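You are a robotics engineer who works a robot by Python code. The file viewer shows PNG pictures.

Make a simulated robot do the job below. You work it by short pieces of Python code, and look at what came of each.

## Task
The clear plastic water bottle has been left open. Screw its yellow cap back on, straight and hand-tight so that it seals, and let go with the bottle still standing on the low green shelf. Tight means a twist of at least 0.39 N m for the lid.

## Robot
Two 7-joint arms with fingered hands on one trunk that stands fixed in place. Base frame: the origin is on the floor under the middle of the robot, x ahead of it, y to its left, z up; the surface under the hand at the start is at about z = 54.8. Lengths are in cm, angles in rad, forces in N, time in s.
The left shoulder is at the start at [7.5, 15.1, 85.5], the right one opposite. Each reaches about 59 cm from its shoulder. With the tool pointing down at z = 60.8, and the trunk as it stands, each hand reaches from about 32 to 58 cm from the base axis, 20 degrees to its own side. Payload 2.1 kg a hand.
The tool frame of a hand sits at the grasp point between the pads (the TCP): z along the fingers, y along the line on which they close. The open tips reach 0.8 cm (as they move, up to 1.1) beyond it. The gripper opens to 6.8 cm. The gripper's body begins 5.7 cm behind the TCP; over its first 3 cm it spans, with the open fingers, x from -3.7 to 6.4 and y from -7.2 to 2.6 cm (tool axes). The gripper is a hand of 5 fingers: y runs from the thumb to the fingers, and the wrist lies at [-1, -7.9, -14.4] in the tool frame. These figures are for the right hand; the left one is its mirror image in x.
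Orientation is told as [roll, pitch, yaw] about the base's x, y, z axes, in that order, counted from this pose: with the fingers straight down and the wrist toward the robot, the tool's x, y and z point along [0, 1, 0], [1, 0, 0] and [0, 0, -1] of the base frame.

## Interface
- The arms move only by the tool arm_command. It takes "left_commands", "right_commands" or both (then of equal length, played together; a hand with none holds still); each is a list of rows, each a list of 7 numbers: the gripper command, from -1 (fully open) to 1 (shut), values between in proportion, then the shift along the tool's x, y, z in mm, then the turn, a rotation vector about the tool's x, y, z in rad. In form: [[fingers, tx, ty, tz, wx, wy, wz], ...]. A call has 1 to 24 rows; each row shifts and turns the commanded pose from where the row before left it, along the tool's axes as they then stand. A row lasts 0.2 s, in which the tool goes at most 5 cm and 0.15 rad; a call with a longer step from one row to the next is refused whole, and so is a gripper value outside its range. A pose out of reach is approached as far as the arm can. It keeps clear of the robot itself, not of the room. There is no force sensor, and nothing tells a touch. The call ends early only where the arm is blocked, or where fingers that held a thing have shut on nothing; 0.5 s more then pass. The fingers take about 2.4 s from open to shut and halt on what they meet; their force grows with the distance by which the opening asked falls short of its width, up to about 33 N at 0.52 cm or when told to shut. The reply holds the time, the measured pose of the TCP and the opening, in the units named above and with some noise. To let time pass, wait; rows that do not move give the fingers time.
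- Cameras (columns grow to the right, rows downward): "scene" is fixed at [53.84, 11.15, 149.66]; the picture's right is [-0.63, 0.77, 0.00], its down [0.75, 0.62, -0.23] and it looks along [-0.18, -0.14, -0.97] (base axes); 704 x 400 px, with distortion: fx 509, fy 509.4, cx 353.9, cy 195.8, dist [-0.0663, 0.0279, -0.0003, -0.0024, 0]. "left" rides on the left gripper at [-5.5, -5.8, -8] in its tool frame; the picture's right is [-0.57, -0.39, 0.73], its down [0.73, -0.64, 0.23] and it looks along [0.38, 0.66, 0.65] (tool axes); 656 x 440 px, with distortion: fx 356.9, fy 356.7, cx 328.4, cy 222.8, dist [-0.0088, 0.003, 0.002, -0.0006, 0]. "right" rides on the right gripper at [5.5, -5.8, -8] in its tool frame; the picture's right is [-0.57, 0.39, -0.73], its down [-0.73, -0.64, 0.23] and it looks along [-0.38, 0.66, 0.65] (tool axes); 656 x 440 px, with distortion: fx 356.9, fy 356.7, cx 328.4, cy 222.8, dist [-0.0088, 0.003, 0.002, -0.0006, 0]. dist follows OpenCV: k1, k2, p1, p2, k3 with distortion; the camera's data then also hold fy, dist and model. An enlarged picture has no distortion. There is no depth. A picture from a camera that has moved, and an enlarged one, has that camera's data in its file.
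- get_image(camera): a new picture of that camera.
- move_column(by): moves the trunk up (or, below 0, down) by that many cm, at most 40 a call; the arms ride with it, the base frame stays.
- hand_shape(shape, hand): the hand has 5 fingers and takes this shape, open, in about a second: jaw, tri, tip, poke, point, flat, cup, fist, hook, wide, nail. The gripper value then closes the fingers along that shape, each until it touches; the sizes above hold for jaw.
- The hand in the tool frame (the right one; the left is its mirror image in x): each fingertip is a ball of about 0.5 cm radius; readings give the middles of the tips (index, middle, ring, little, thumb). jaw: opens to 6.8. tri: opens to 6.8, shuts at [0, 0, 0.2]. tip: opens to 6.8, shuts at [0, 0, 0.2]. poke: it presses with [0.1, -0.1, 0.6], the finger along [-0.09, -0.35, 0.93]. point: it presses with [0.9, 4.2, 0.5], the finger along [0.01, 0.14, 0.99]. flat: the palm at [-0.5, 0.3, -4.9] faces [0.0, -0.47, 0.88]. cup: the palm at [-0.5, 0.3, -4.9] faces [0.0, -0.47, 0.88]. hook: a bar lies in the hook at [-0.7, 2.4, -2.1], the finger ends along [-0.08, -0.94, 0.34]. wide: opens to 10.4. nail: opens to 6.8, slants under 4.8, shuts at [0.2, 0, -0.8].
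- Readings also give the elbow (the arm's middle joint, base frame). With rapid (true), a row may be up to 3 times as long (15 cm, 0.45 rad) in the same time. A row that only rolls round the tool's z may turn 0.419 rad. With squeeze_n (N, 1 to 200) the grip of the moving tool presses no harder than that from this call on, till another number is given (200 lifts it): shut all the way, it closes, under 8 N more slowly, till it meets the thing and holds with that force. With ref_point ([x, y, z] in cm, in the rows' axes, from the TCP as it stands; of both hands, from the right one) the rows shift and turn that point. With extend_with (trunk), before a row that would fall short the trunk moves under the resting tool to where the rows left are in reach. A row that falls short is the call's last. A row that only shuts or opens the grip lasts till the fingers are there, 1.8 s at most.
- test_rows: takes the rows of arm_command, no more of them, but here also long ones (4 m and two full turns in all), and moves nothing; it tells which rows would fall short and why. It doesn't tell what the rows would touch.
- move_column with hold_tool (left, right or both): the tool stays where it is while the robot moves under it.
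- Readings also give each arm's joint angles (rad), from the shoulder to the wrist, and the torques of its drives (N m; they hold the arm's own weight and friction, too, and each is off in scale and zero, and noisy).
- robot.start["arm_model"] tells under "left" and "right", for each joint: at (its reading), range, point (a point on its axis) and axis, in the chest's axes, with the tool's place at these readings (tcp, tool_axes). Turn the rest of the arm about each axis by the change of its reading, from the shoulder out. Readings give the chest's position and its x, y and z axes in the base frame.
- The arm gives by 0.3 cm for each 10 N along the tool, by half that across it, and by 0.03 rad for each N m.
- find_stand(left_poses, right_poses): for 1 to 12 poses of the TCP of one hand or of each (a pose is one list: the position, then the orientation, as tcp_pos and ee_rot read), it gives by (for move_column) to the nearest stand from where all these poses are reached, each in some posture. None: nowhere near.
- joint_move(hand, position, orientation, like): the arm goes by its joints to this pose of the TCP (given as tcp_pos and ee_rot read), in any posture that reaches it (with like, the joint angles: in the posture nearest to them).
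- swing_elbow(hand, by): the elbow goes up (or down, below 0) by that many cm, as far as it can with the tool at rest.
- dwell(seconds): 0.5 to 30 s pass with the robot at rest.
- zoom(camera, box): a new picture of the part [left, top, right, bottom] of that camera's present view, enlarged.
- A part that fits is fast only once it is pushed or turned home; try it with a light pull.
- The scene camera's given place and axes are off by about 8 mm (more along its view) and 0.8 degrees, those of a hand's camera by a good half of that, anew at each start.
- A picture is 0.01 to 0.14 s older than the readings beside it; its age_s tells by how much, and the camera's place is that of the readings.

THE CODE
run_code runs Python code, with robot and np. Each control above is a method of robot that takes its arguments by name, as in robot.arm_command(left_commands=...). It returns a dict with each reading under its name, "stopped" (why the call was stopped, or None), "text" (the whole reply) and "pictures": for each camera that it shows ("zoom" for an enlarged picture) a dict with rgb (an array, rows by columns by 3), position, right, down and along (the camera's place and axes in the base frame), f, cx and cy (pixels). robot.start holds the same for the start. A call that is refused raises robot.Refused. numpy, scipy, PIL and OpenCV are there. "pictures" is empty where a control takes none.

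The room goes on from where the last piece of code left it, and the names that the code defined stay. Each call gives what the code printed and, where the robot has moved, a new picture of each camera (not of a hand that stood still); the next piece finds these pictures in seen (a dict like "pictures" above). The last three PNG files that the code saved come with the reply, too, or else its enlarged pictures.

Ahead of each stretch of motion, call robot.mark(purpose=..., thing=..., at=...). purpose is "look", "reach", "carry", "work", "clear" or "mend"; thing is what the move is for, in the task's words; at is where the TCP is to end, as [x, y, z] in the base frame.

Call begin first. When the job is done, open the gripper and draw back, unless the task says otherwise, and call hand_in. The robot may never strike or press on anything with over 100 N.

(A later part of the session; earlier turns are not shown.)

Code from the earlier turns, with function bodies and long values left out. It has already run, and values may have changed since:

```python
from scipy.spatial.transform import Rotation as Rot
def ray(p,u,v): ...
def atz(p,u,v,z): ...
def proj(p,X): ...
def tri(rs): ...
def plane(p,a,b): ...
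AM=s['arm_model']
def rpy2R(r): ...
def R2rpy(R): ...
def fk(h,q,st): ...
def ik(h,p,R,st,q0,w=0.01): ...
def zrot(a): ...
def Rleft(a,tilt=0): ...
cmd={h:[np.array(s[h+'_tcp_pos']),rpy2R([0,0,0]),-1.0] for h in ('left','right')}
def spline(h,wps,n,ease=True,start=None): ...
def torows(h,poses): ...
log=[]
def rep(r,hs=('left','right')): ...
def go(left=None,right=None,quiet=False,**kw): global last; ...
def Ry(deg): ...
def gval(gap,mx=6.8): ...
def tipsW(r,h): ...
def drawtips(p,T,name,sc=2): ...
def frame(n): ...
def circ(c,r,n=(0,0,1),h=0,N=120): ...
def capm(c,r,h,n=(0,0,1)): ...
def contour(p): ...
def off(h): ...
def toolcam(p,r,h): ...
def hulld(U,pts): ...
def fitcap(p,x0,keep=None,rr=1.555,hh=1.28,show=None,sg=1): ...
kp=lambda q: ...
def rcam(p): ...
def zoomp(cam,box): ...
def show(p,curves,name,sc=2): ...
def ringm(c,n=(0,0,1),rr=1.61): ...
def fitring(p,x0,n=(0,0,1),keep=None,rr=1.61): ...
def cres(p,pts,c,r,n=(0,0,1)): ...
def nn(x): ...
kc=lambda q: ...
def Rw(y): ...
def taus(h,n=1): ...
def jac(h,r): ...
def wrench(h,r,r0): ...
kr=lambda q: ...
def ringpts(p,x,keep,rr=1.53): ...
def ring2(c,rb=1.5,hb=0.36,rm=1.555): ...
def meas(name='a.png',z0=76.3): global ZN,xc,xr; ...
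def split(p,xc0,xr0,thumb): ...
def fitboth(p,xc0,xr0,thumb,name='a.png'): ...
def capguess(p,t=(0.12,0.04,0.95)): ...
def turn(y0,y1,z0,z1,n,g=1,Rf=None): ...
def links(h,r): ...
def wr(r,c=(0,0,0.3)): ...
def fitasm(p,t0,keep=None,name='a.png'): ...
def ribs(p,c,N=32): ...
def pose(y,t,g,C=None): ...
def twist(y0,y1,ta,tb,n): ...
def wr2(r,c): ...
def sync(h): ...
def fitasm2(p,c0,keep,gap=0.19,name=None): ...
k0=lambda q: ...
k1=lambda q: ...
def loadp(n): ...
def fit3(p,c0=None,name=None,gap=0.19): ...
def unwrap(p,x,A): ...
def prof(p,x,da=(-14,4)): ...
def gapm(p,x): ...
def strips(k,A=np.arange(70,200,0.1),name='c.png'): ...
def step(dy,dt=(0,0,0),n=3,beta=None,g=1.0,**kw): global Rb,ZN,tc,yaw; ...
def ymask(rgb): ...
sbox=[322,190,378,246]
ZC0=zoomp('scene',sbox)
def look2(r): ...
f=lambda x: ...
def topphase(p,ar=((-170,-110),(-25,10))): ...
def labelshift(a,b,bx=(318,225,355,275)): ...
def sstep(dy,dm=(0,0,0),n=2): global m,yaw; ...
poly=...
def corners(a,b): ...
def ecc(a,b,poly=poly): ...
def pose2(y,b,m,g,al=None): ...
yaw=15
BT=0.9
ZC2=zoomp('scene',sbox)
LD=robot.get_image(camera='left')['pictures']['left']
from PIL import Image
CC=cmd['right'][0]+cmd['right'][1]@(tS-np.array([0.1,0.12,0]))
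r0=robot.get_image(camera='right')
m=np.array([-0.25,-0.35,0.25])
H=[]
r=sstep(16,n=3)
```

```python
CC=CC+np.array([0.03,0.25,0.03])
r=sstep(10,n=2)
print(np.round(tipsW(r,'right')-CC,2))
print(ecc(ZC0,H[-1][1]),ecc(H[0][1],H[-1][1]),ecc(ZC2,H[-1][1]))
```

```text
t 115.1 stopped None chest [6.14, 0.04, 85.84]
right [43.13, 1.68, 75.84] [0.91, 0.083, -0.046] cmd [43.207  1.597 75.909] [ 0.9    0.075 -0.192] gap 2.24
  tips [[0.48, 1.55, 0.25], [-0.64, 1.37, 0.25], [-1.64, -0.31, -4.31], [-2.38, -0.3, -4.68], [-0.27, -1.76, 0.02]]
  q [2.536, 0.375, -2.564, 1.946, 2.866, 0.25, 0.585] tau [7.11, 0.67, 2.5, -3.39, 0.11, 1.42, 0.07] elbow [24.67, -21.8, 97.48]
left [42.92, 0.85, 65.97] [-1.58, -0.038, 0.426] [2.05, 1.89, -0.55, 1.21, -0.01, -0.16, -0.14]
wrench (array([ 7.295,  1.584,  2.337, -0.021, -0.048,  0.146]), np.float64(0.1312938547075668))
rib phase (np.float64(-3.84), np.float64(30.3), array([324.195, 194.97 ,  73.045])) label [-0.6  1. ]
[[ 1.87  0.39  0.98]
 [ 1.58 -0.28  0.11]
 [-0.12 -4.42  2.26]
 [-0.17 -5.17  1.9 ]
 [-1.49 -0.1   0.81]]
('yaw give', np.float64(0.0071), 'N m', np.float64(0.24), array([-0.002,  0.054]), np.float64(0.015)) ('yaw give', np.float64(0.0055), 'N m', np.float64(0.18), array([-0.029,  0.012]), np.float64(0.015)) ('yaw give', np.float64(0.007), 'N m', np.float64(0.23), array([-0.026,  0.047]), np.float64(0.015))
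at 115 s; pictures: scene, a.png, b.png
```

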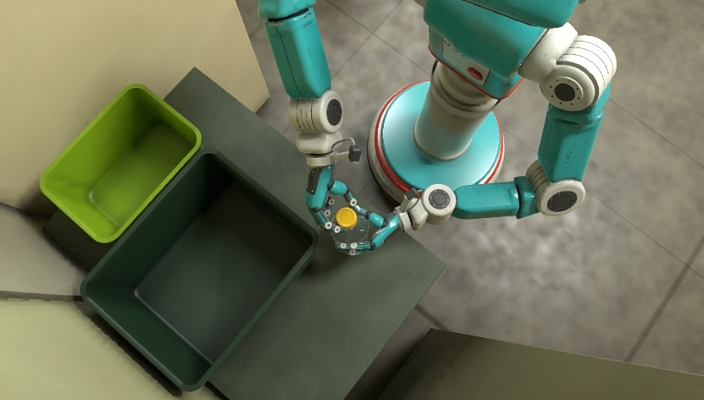

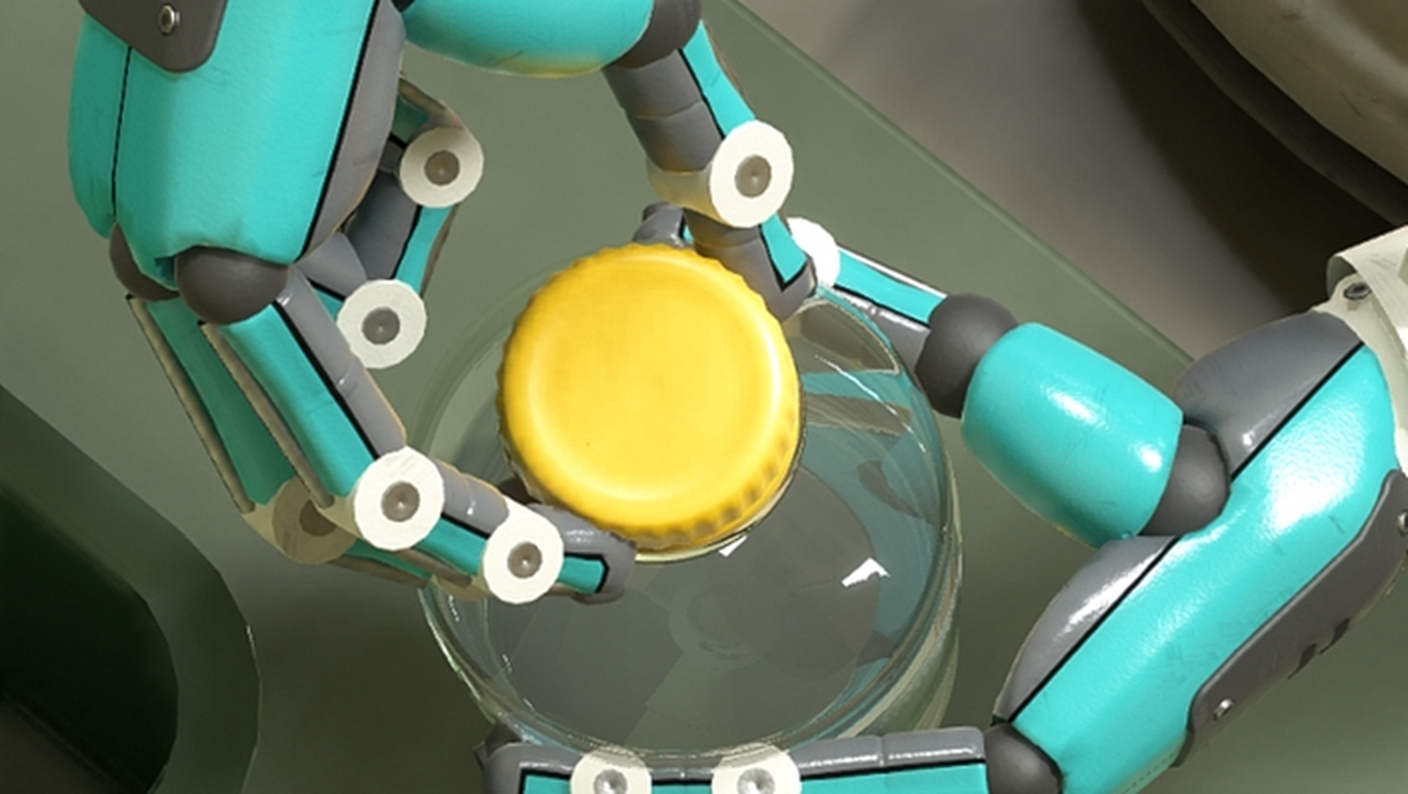

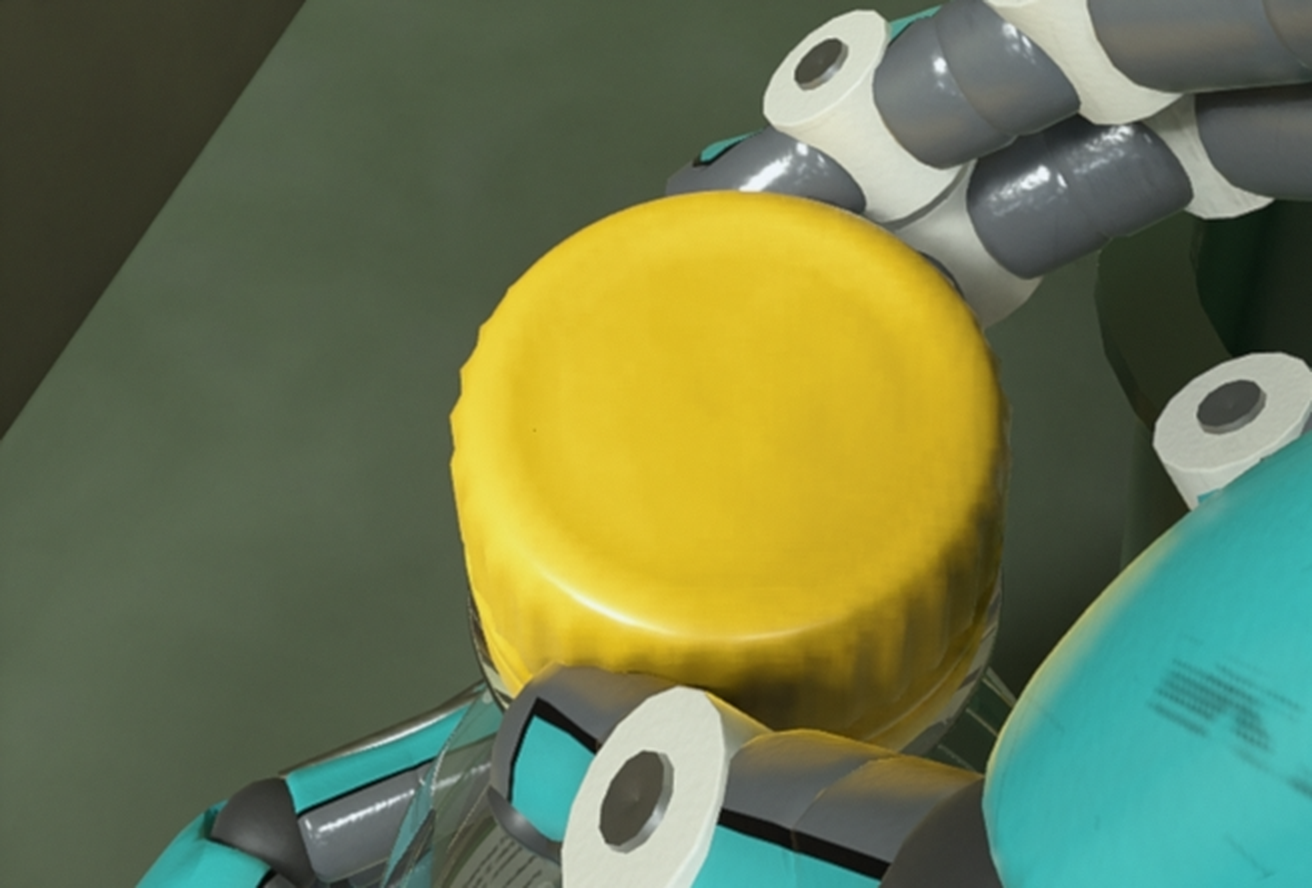

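```python
print(AM['right']['range'],AM['left']['range'])
print(topphase(ZC2),topphase(H[0][1]),topphase(H[-1][1]))
def Rz(d): return Rot.from_rotvec([0,0,np.radians(d)]).as_matrix()
L0=[np.array(cmd['left'][0]),np.array(cmd['left'][1]),1.0]
AX=L0[0]+np.array([0.0,0.8,0])
def lpose(d,sh=(0,0,0)): return (AX+Rz(d)@(L0[0]-AX)+np.array(sh),Rz(d)@L0[1],1.0)
print(robot.test_rows(left_commands=torows('left',[lpose(d,(0,-0.02*d,0)) for d in (6,12,18,24,30)]))['text'])
RC0=robot.get_image(camera='right')['pictures']['right']
RC1=robot.get_image(camera='right')['pictures']['right']
Image.fromarray(RC0['rgb']).resize((1312,880),Image.LANCZOS).save('a.png')
print(sbox,poly)
ZR0=zoomp('scene',[280,135,380,235]);Image.fromarray(ZR0['rgb']).save('b.png');print(ZR0['rgb'].shape)
```

```text
[[-1.15192, 2.96706], [-0.40143, 2.56563], [-2.56563, 2.56563], [0.03491, 2.51327], [-2.86234, 2.86234], [-2.00713, 2.00713], [-3.00197, 3.00197]] [[-1.15192, 2.96706], [-0.40143, 2.56563], [-2.56563, 2.56563], [0.03491, 2.51327], [-2.86234, 2.86234], [-2.00713, 2.00713], [-3.00197, 3.00197]]
(np.float64(-4.66), np.float64(43.2), array([335.469, 190.15 ,  74.842])) (np.float64(4.98), np.float64(24.7), array([335.432, 205.004,  73.067])) (np.float64(-3.84), np.float64(30.3), array([324.195, 194.97 ,  73.045]))
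every row is in reach
left fingertips at the last pose, as now bent (base frame): [[45.5, 3.1, 66.4], [45.3, 2.6, 65.3], [45.2, 2.8, 64.3], [44.5, 3.8, 63.2], [41.6, -2.2, 65.8]]
[322, 190, 378, 246] [[585.  280. ]
 [625.  250. ]
 [617.5 210. ]
 [585.  195. ]
 [645.  150. ]
 [695.  115. ]
 [697.5 260. ]
 [550.  370. ]
 [515.  350. ]
 [500.  320. ]
 [540.  280. ]]
(397, 704, 3)
at 115 s; pictures: scene, a.png, b.png
```

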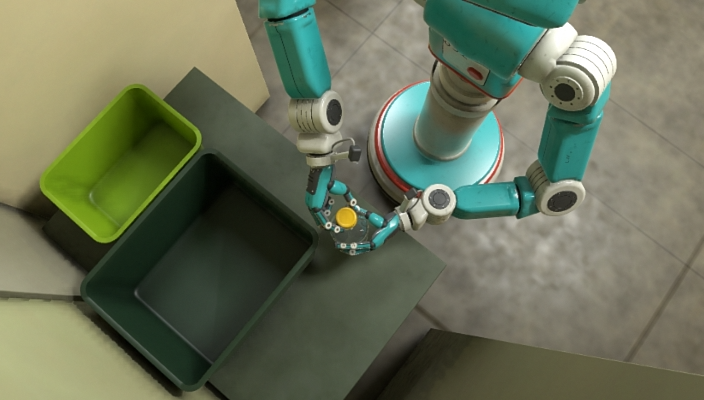

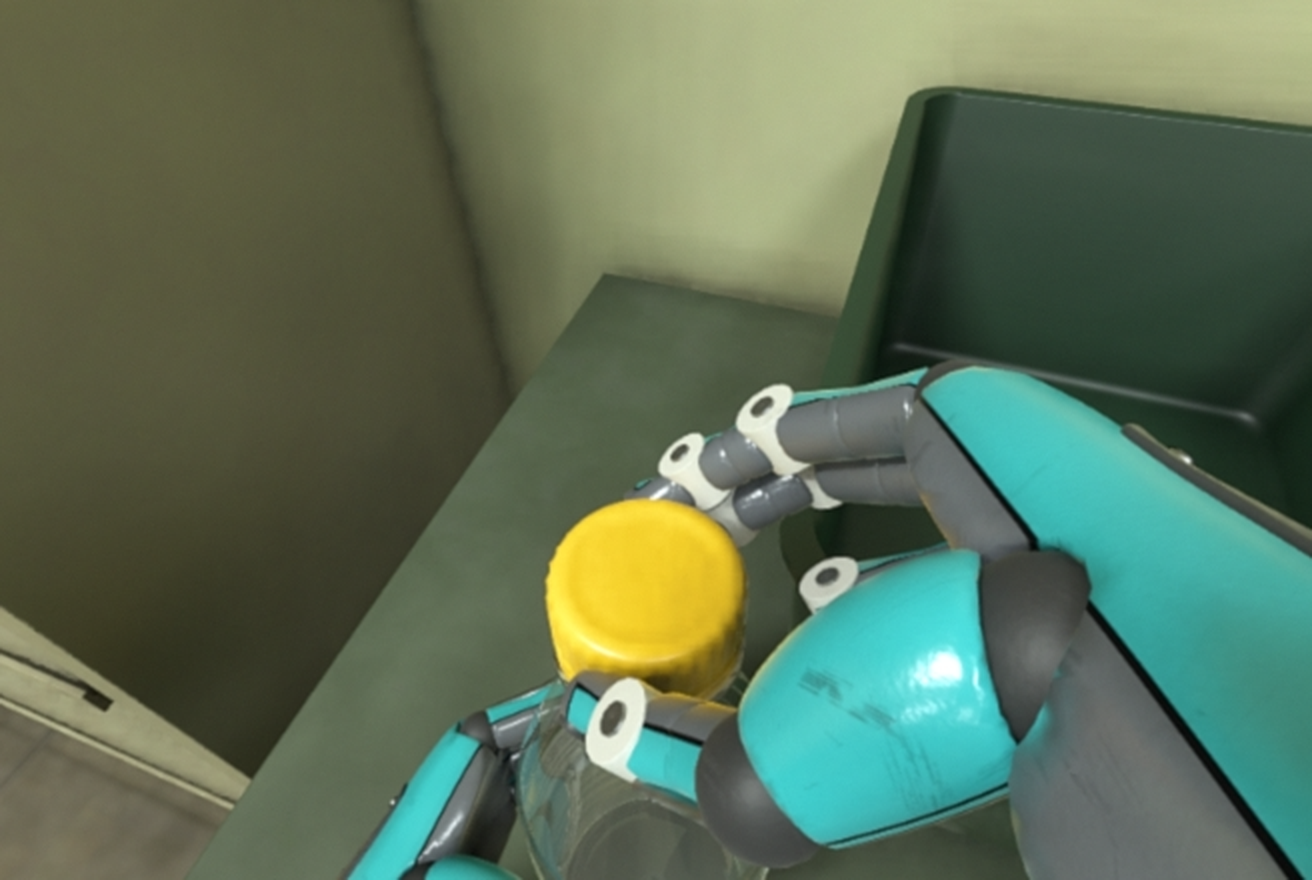

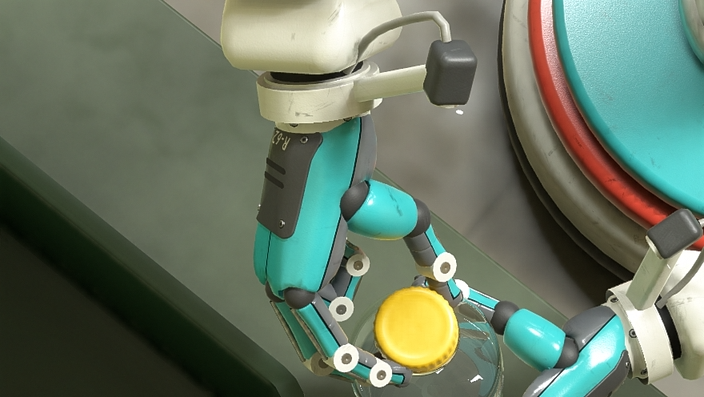

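```python
sync('right')
polyR=[(272,125),(365,115),(360,175),(335,200),(330,270),(310,290),(258,280),(255,230)]
def rgive():
    Z=zoomp('scene',[280,135,380,235]);return Z,ecc(ZR0,Z,poly=polyR)
print(rgive()[1])
la=0;lsh=np.zeros(3)
def lstep(d,sh,n=2):
    global la,lsh
    r=go(left=[lpose(la+d*a,lsh+np.array(sh)*a) for a in np.arange(1,n+1)/n]);la+=d;lsh=lsh+sh
    print('right',r['right_tcp_pos'],r['right_ee_rot'],r['right_fingertips'],r['right_joint torques'])
    look2(r);print('rib phase',topphase(H[-1][1]),'label',labelshift(H[0][3],H[-1][3]));print('right give',rgive()[1]);return r
robot.mark(purpose='work',thing='water bottle',at=[float(x) for x in lpose(20,(0.1,-0.4,0))[0]])
r=lstep(10,(0.08,-0.25,0))
```

```text
('yaw give', np.float64(0.0), 'N m', np.float64(0.0), array([-0.,  0.]), np.float64(0.003))
t 116.0 stopped None chest [6.15, 0.02, 85.84]
left [43.2, 0.73, 66.0] [-1.58, -0.038, 0.592] cmd [43.058  0.785 66.055] [-1.585 -0.036  0.607] gap 5.63
  tips [[-0.26, 3.39, 0.36], [0.79, 2.74, 0.44], [1.77, 2.87, 0.19], [2.91, 3.25, -1.03], [0.12, -3.16, 0.22]]
  q [0.511, 0.457, -0.871, 1.798, 2.059, 0.545, -0.042] tau [2.49, 0.01, -0.1, 2.19, -0.35, 0.02, -0.16] elbow [14.27, 23.02, 66.09]
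right [43.1, 1.65, 75.86] [0.907, 0.086, -0.043] [[0.49, 1.38, 0.28], [-0.58, 1.42, 0.31], [-1.64, -0.31, -4.31], [-2.38, -0.3, -4.68], [-0.45, -1.71, -0.1]] [7.72, 1.37, 2.2, -3.36, 0.02, 1.45, 0.13]
left [43.2, 0.73, 66.0] [-1.58, -0.038, 0.592] [2.49, 0.01, -0.1, 2.19, -0.35, 0.02, -0.16]
wrench (array([ 4.953, -1.695,  4.998,  0.005, -0.048,  0.099]), np.float64(0.13086710814789626))
rib phase (np.float64(-3.08), np.float64(32.1), array([317.056, 189.124,  72.537])) label [0.2 1.8]
right give ('yaw give', np.float64(-0.0049), 'N m', np.float64(-0.16), array([-0.024, -0.02 ]), np.float64(0.012))
at 116 s; pictures: scene, left, a.png, b.png
```

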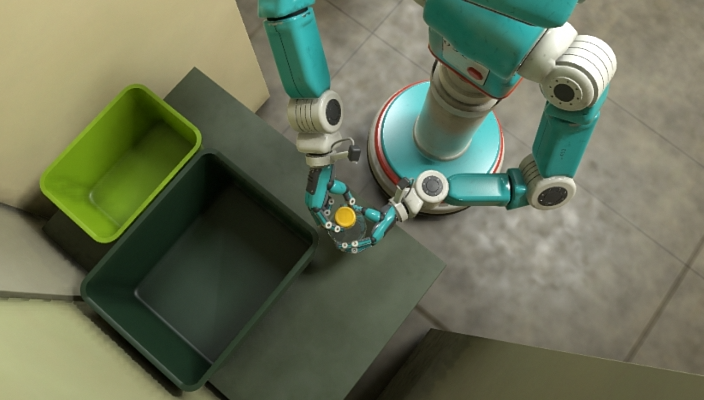

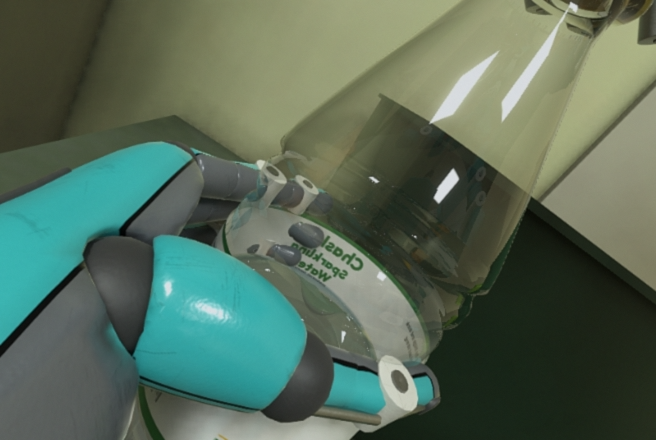

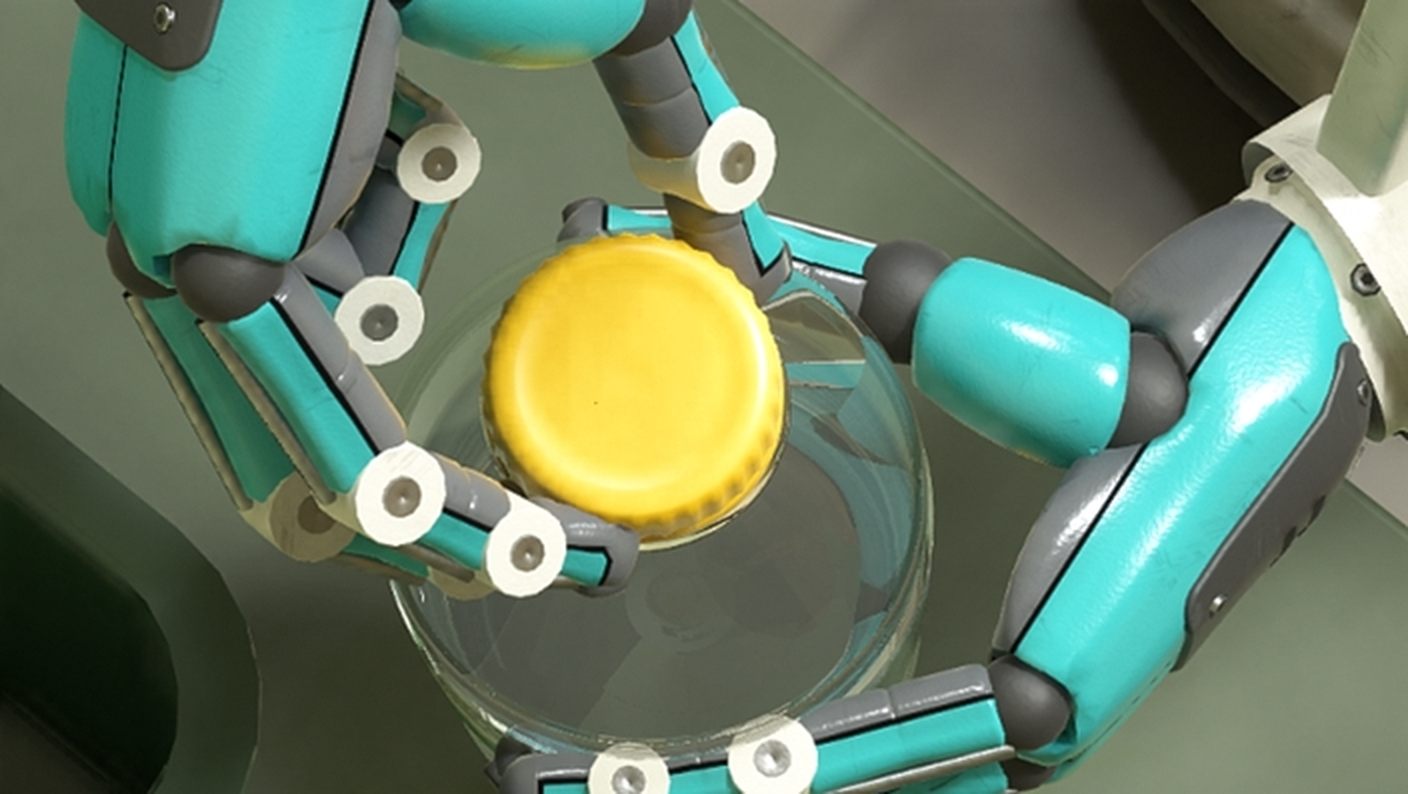

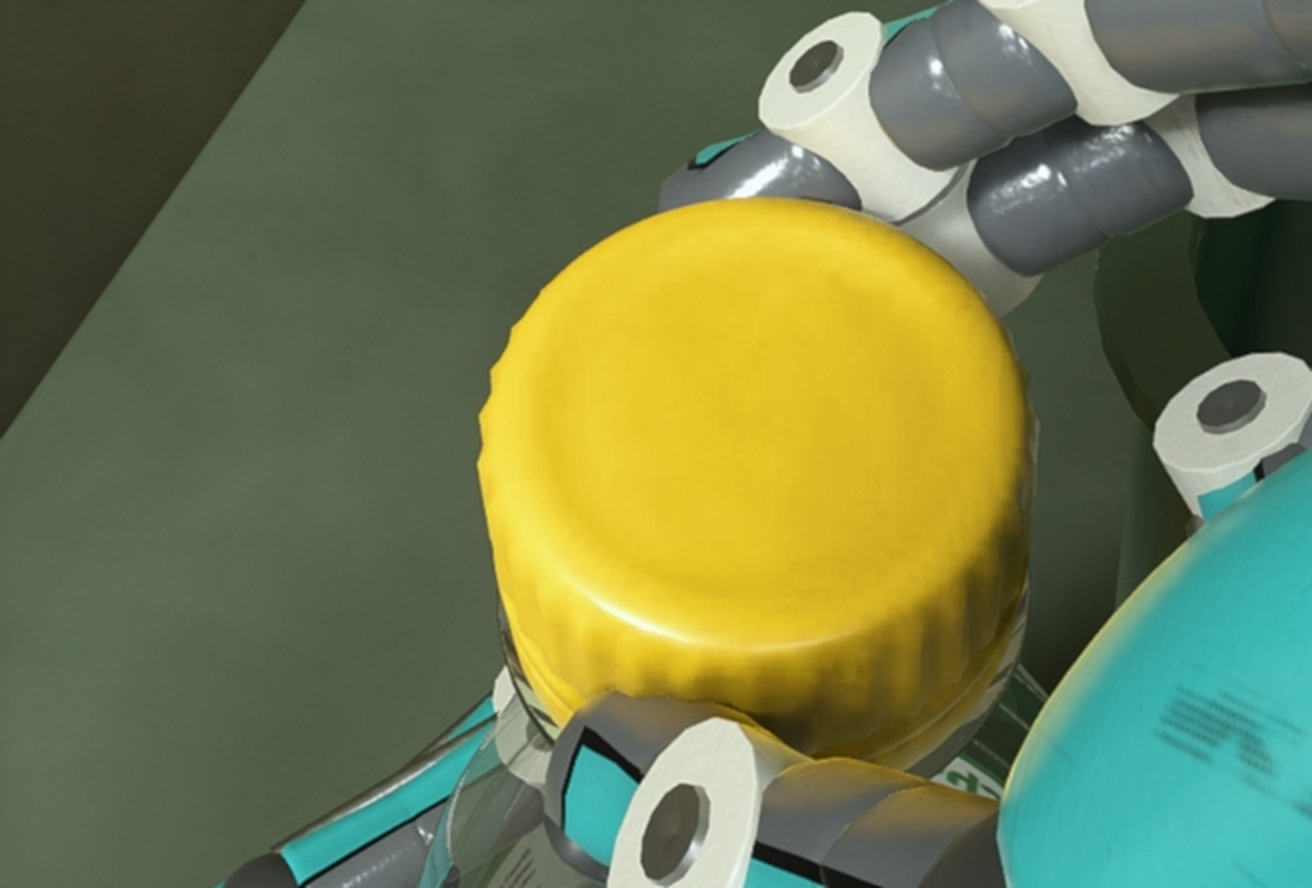

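```python
r=lstep(9,(0.0,-0.2,0))
```

```text
t 116.9 stopped None chest [6.16, 0.01, 85.84]
left [43.26, 0.52, 65.92] [-1.583, -0.035, 0.748] cmd [43.18   0.617 66.055] [-1.585 -0.036  0.764] gap 5.51
  tips [[-0.26, 3.39, 0.36], [0.79, 2.74, 0.44], [1.74, 2.81, 0.23], [2.91, 3.21, -1.06], [0.05, -3.21, 0.18]]
  q [0.475, 0.354, -0.869, 1.792, 2.021, 0.714, -0.115] tau [2.27, -0.68, -0.36, 2.13, -0.56, -0.09, -0.15] elbow [13.78, 20.77, 65.34]
right [43.04, 1.58, 75.65] [0.906, 0.085, -0.036] [[0.62, 1.51, 0.32], [-0.7, 1.53, 0.29], [-1.64, -0.31, -4.31], [-2.38, -0.3, -4.68], [-0.65, -1.66, -0.11]] [7.64, 0.12, 2.67, -3.35, 0.23, 1.53, 0.26]
left [43.26, 0.52, 65.92] [-1.583, -0.035, 0.748] [2.27, -0.68, -0.36, 2.13, -0.56, -0.09, -0.15]
wrench (array([ 6.203,  2.32 ,  3.42 , -0.023, -0.046, -0.143]), np.float64(0.13129987315295552))
rib phase (np.float64(0.04), np.float64(33.4), array([316.73 , 191.802,  72.43 ])) label [1.2 2.2]
right give ('yaw give', np.float64(-0.0103), 'N m', np.float64(-0.34), array([-0.061, -0.032]), np.float64(0.013))
at 117 s; pictures: scene, left, a.png, b.png
```

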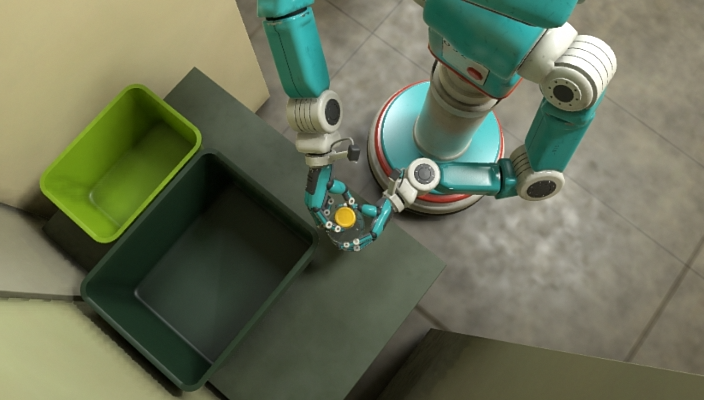

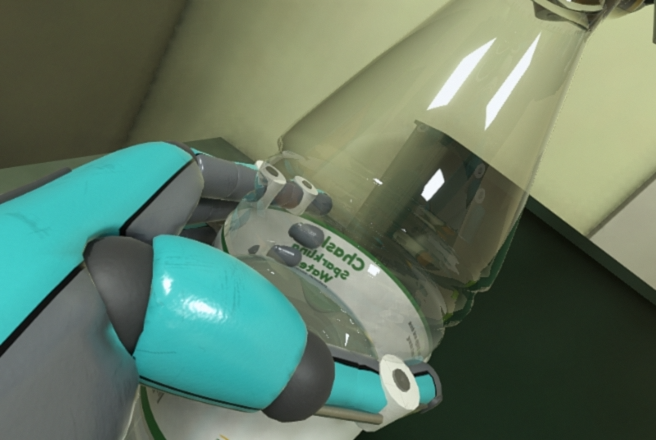

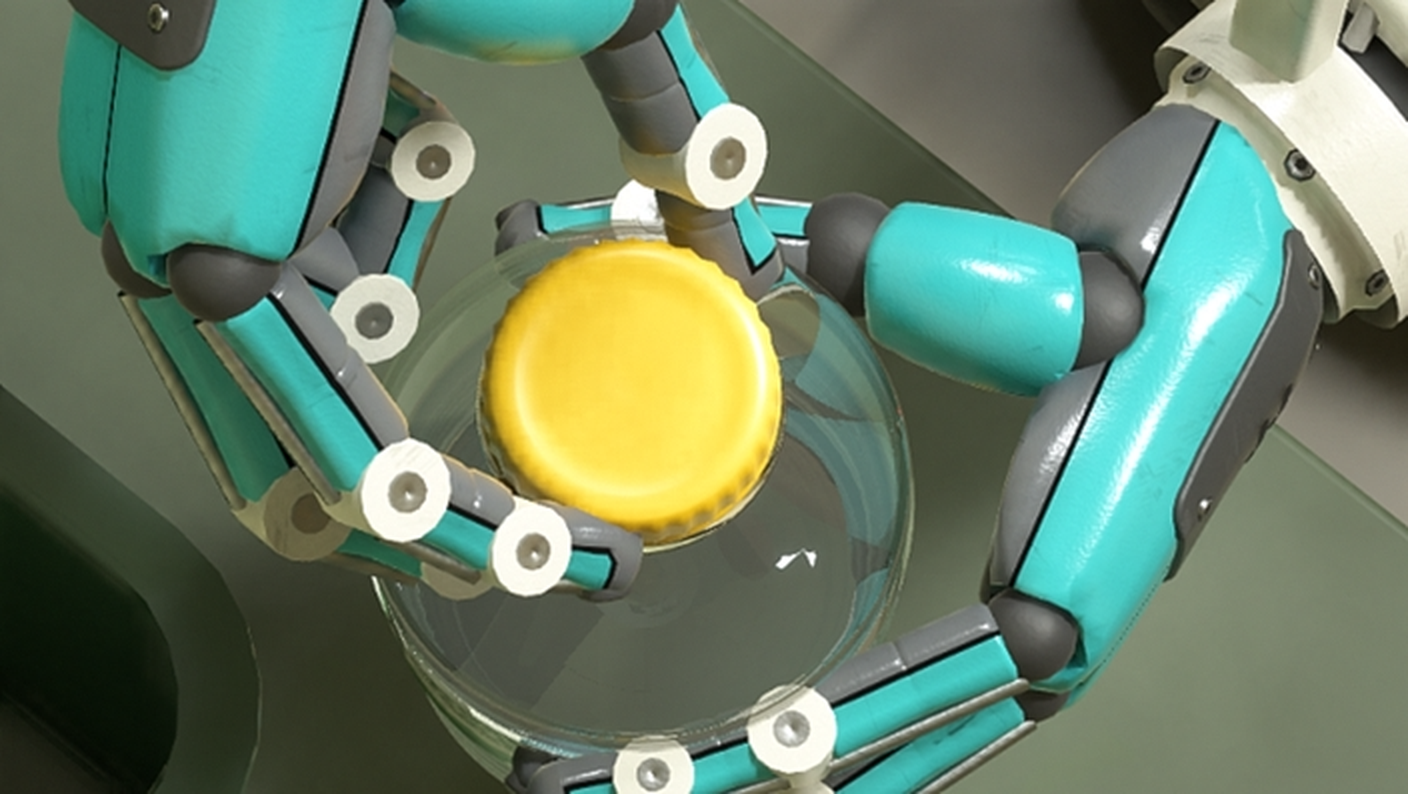

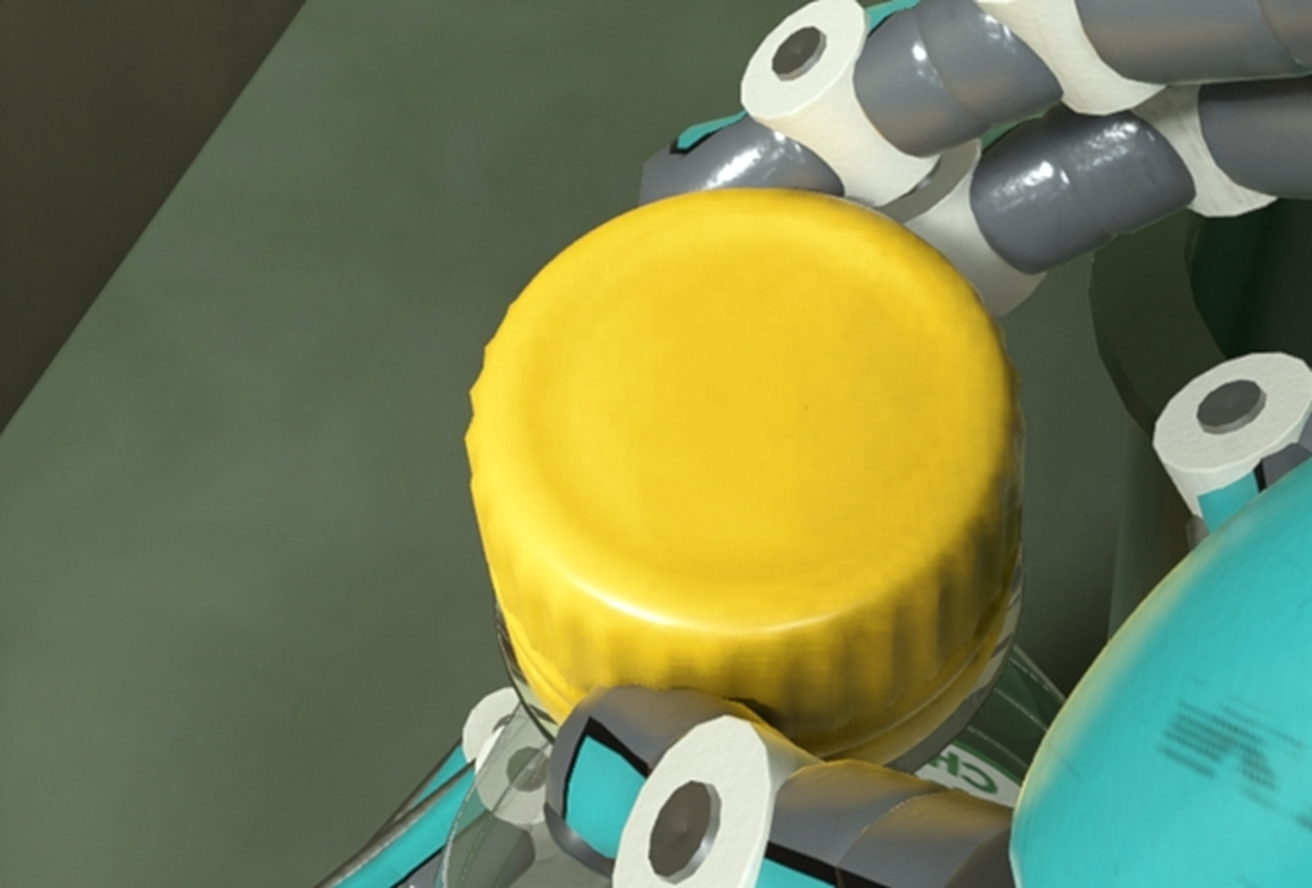

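```python
r=lstep(7,(0.0,0.0,0))
print(np.round(tipsW(r,'right')-CC,2))
```

```text
t 117.6 stopped None chest [6.15, -0.01, 85.85]
left [43.31, 0.55, 65.92] [-1.586, -0.033, 0.862] cmd [43.27   0.654 66.055] [-1.585 -0.036  0.886] gap 5.52
  tips [[-0.26, 3.39, 0.36], [0.79, 2.74, 0.44], [1.74, 2.81, 0.23], [2.89, 3.16, -0.93], [0.05, -3.21, 0.18]]
  q [0.452, 0.274, -0.862, 1.768, 1.962, 0.824, -0.141] tau [2.44, -1.02, -0.24, 2.07, -0.64, 0.13, -0.16] elbow [13.66, 19.07, 64.74]
right [43.03, 1.57, 75.7] [0.907, 0.086, -0.035] [[0.55, 1.52, 0.32], [-0.68, 1.36, 0.29], [-1.64, -0.31, -4.31], [-2.38, -0.3, -4.68], [-0.68, -1.71, -0.13]] [6.26, 0.59, 2.36, -3.37, 0.13, 1.4, 0.19]
left [43.31, 0.55, 65.92] [-1.586, -0.033, 0.862] [2.44, -1.02, -0.24, 2.07, -0.64, 0.13, -0.16]
wrench (array([ 8.172,  3.495,  0.356,  0.009, -0.029, -0.019]), np.float64(0.13098702180054184))
rib phase (np.float64(-3.38), np.float64(24.3), array([321.508, 192.051,  72.303])) label [1.6 2.6]
right give ('yaw give', np.float64(-0.0102), 'N m', np.float64(-0.34), array([-0.059, -0.045]), np.float64(0.015))
[[ 1.74  0.4   0.85]
 [ 1.47 -0.37 -0.08]
 [-0.16 -4.53  2.13]
 [-0.21 -5.28  1.78]
 [-1.58 -0.6   0.44]]
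at 118 s; pictures: scene, left, a.png, b.png
```

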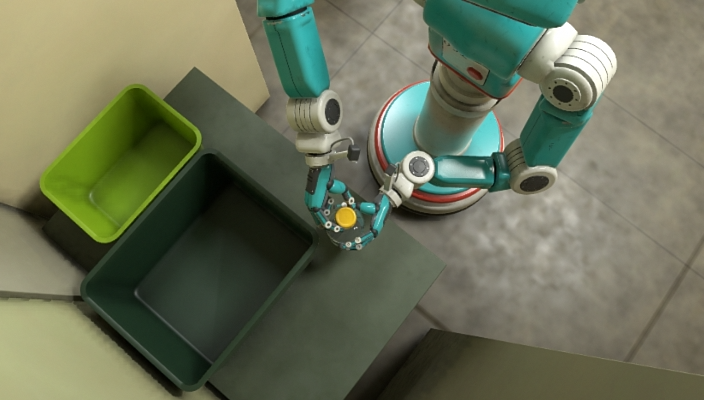

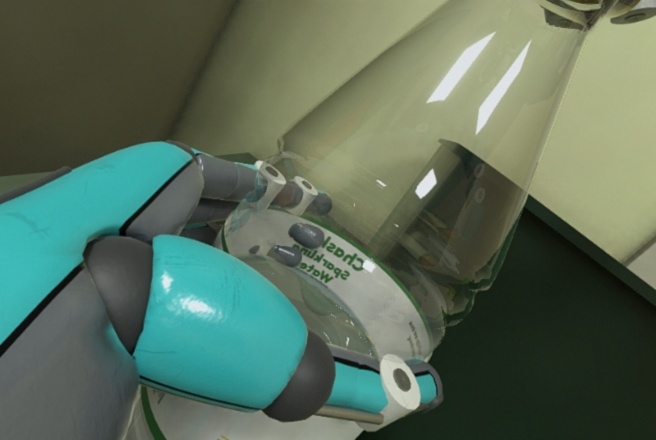

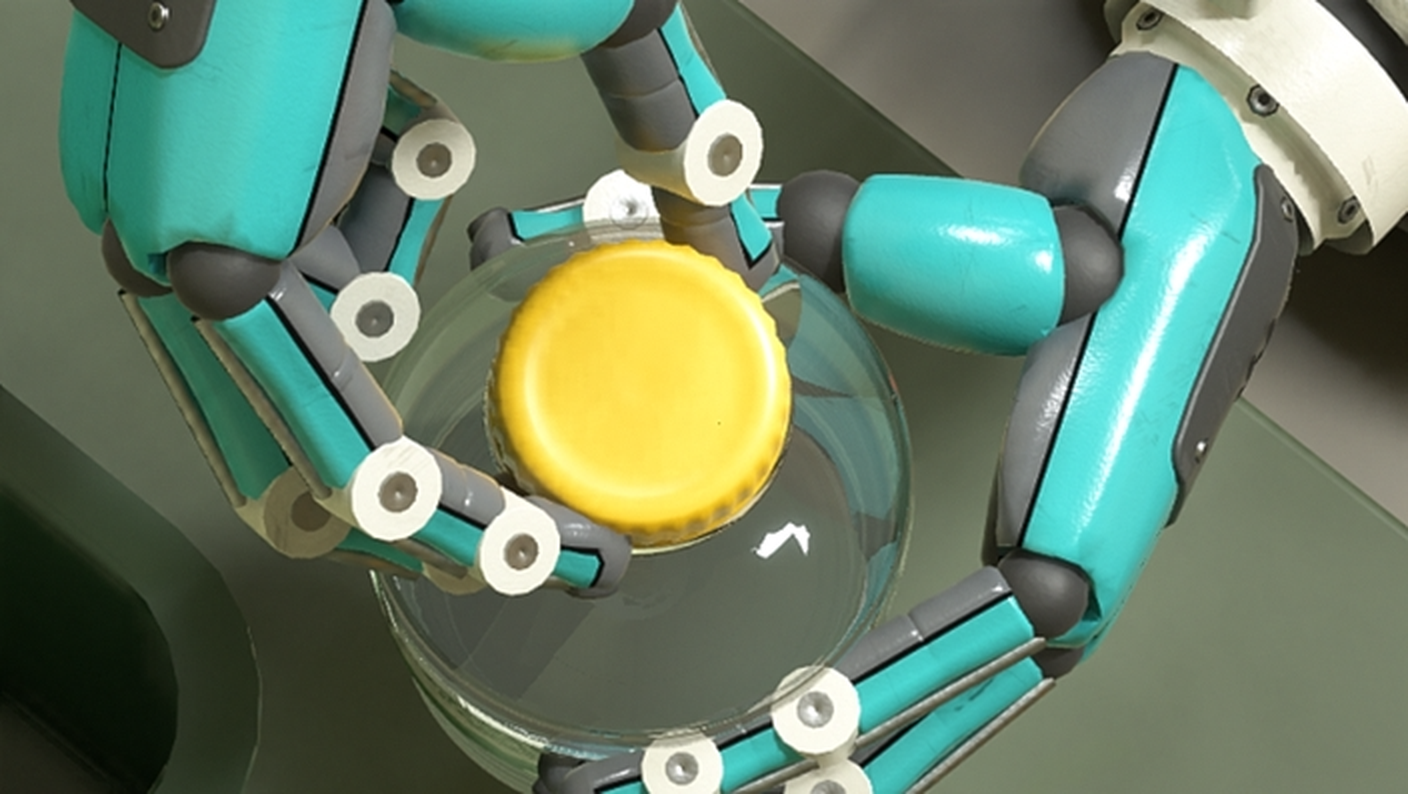

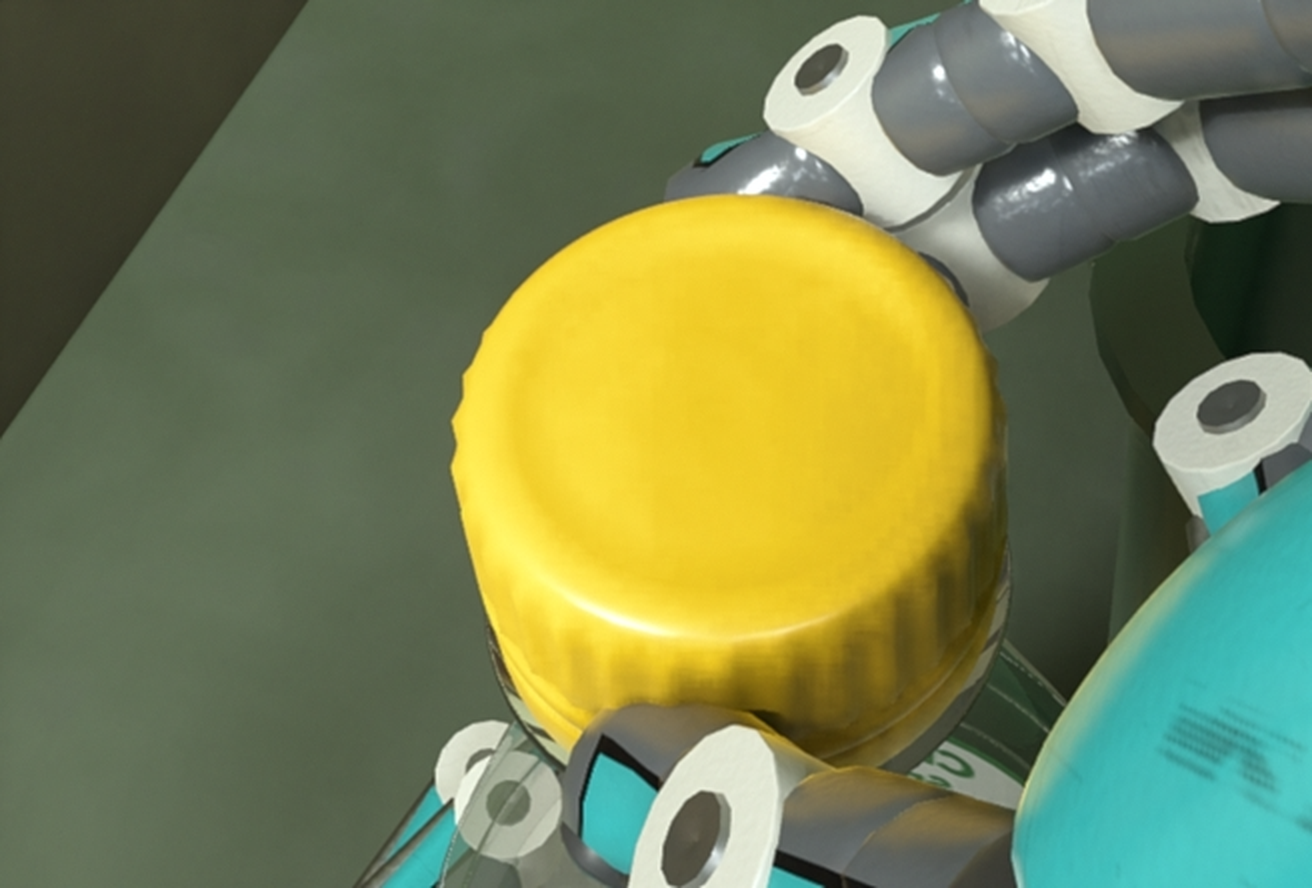

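```python
Za=zoomp('scene',sbox);Zb=zoomp('scene',[280,135,380,235]);ra=r
polyL=[(430,95),(520,95),(560,110),(600,35),(640,10),(695,10),(695,100),(650,130),(615,220),(560,320),(500,300),(500,250),(520,175),(430,160)]
robot.mark(purpose='clear',thing='yellow cap',at=[43.0,-7.0,82.0])
r=robot.arm_command(right_commands=[[gval(5.6),0,0,0,0,0,0]]);last=r;log.append(r);cmd['right'][2]=gval(5.6);rep(r)
look2(r)
print('left springback',ecc(Za,H[-1][1],poly=polyL),'right springback',ecc(Zb,zoomp('scene',[280,135,380,235]),poly=polyR))
print(ra['left_ee_rot'],r['left_ee_rot'],ra['right_ee_rot'],r['right_ee_rot'])
print('rib',topphase(Za),topphase(H[-1][1]),'label',labelshift(H[0][3],H[-1][3]))
for h in ('left','right'):
    J=jac(h,r);dt=np.array(ra[h+'_joint torques'])-np.array(r[h+'_joint torques']);print(h,dt,np.linalg.lstsq(J/np.array([.4,.5,.3,.3,.08,.08,.03])[:,None],dt/np.array([.4,.5,.3,.3,.08,.08,.03]),rcond=None)[0])
```

```text
t 119.2 stopped None chest [6.14, -0.01, 85.85]
left [43.21, 0.53, 65.92] [-1.586, -0.036, 0.883] cmd [43.27   0.654 66.055] [-1.585 -0.036  0.886] gap 5.6
  tips [[-0.26, 3.39, 0.36], [0.83, 2.9, 0.39], [1.93, 2.89, 0.23], [2.87, 3.32, -1.0], [0.26, -3.15, 0.21]]
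  q [0.445, 0.258, -0.862, 1.765, 1.946, 0.846, -0.145] tau [3.56, -0.43, 0.65, 2.19, -0.4, 0.02, 0.01] elbow [13.65, 19.06, 64.66]
right [43.21, 1.65, 75.81] [0.911, 0.074, -0.052] cmd [43.13  1.68 75.84] [ 0.91   0.083 -0.046] gap 5.59
  tips [[0.61, 3.24, 0.29], [-0.55, 3.28, 0.16], [-1.65, -0.48, -3.73], [-2.35, -0.59, -4.13], [0.07, -3.26, 0.2]]
  q [2.539, 0.372, -2.567, 1.948, 2.871, 0.258, 0.585] tau [5.61, 0.04, 1.67, -1.19, -0.06, 0.23, -0.02] elbow [24.44, -21.83, 97.65]
left [43.21, 0.53, 65.92] [-1.586, -0.036, 0.883] [3.56, -0.43, 0.65, 2.19, -0.4, 0.02, 0.01]
wrench (array([-0.072, -1.071,  0.283, -0.008, -0.012,  0.122]), np.float64(0.13173901102089133))
left springback ('yaw give', np.float64(-0.0388), 'N m', np.float64(-1.29), array([ 0.024, -0.102]), np.float64(0.055)) right springback ('yaw give', np.float64(0.0167), 'N m', np.float64(0.56), array([-0.026,  0.037]), np.float64(0.014))
[-1.586, -0.033, 0.862] [-1.586, -0.036, 0.883] [0.907, 0.086, -0.035] [0.911, 0.074, -0.052]
rib (np.float64(-3.23), np.float64(24.6), array([321.509, 192.062,  72.298])) (np.float64(2.88), np.float64(36.4), array([317.794, 175.17 ,  72.387])) label [-0.6  0.8]
left [-1.12 -0.59 -0.89 -0.12 -0.24  0.11 -0.17] [-3.699 -2.927 -1.86   0.056 -0.398  0.727]
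right [ 0.65  0.55  0.69 -2.18  0.19  1.17  0.21] [ 7.571  3.453 -0.66   0.404 -0.213 -0.011]
at 119 s; pictures: scene, right, a.png, b.png
```

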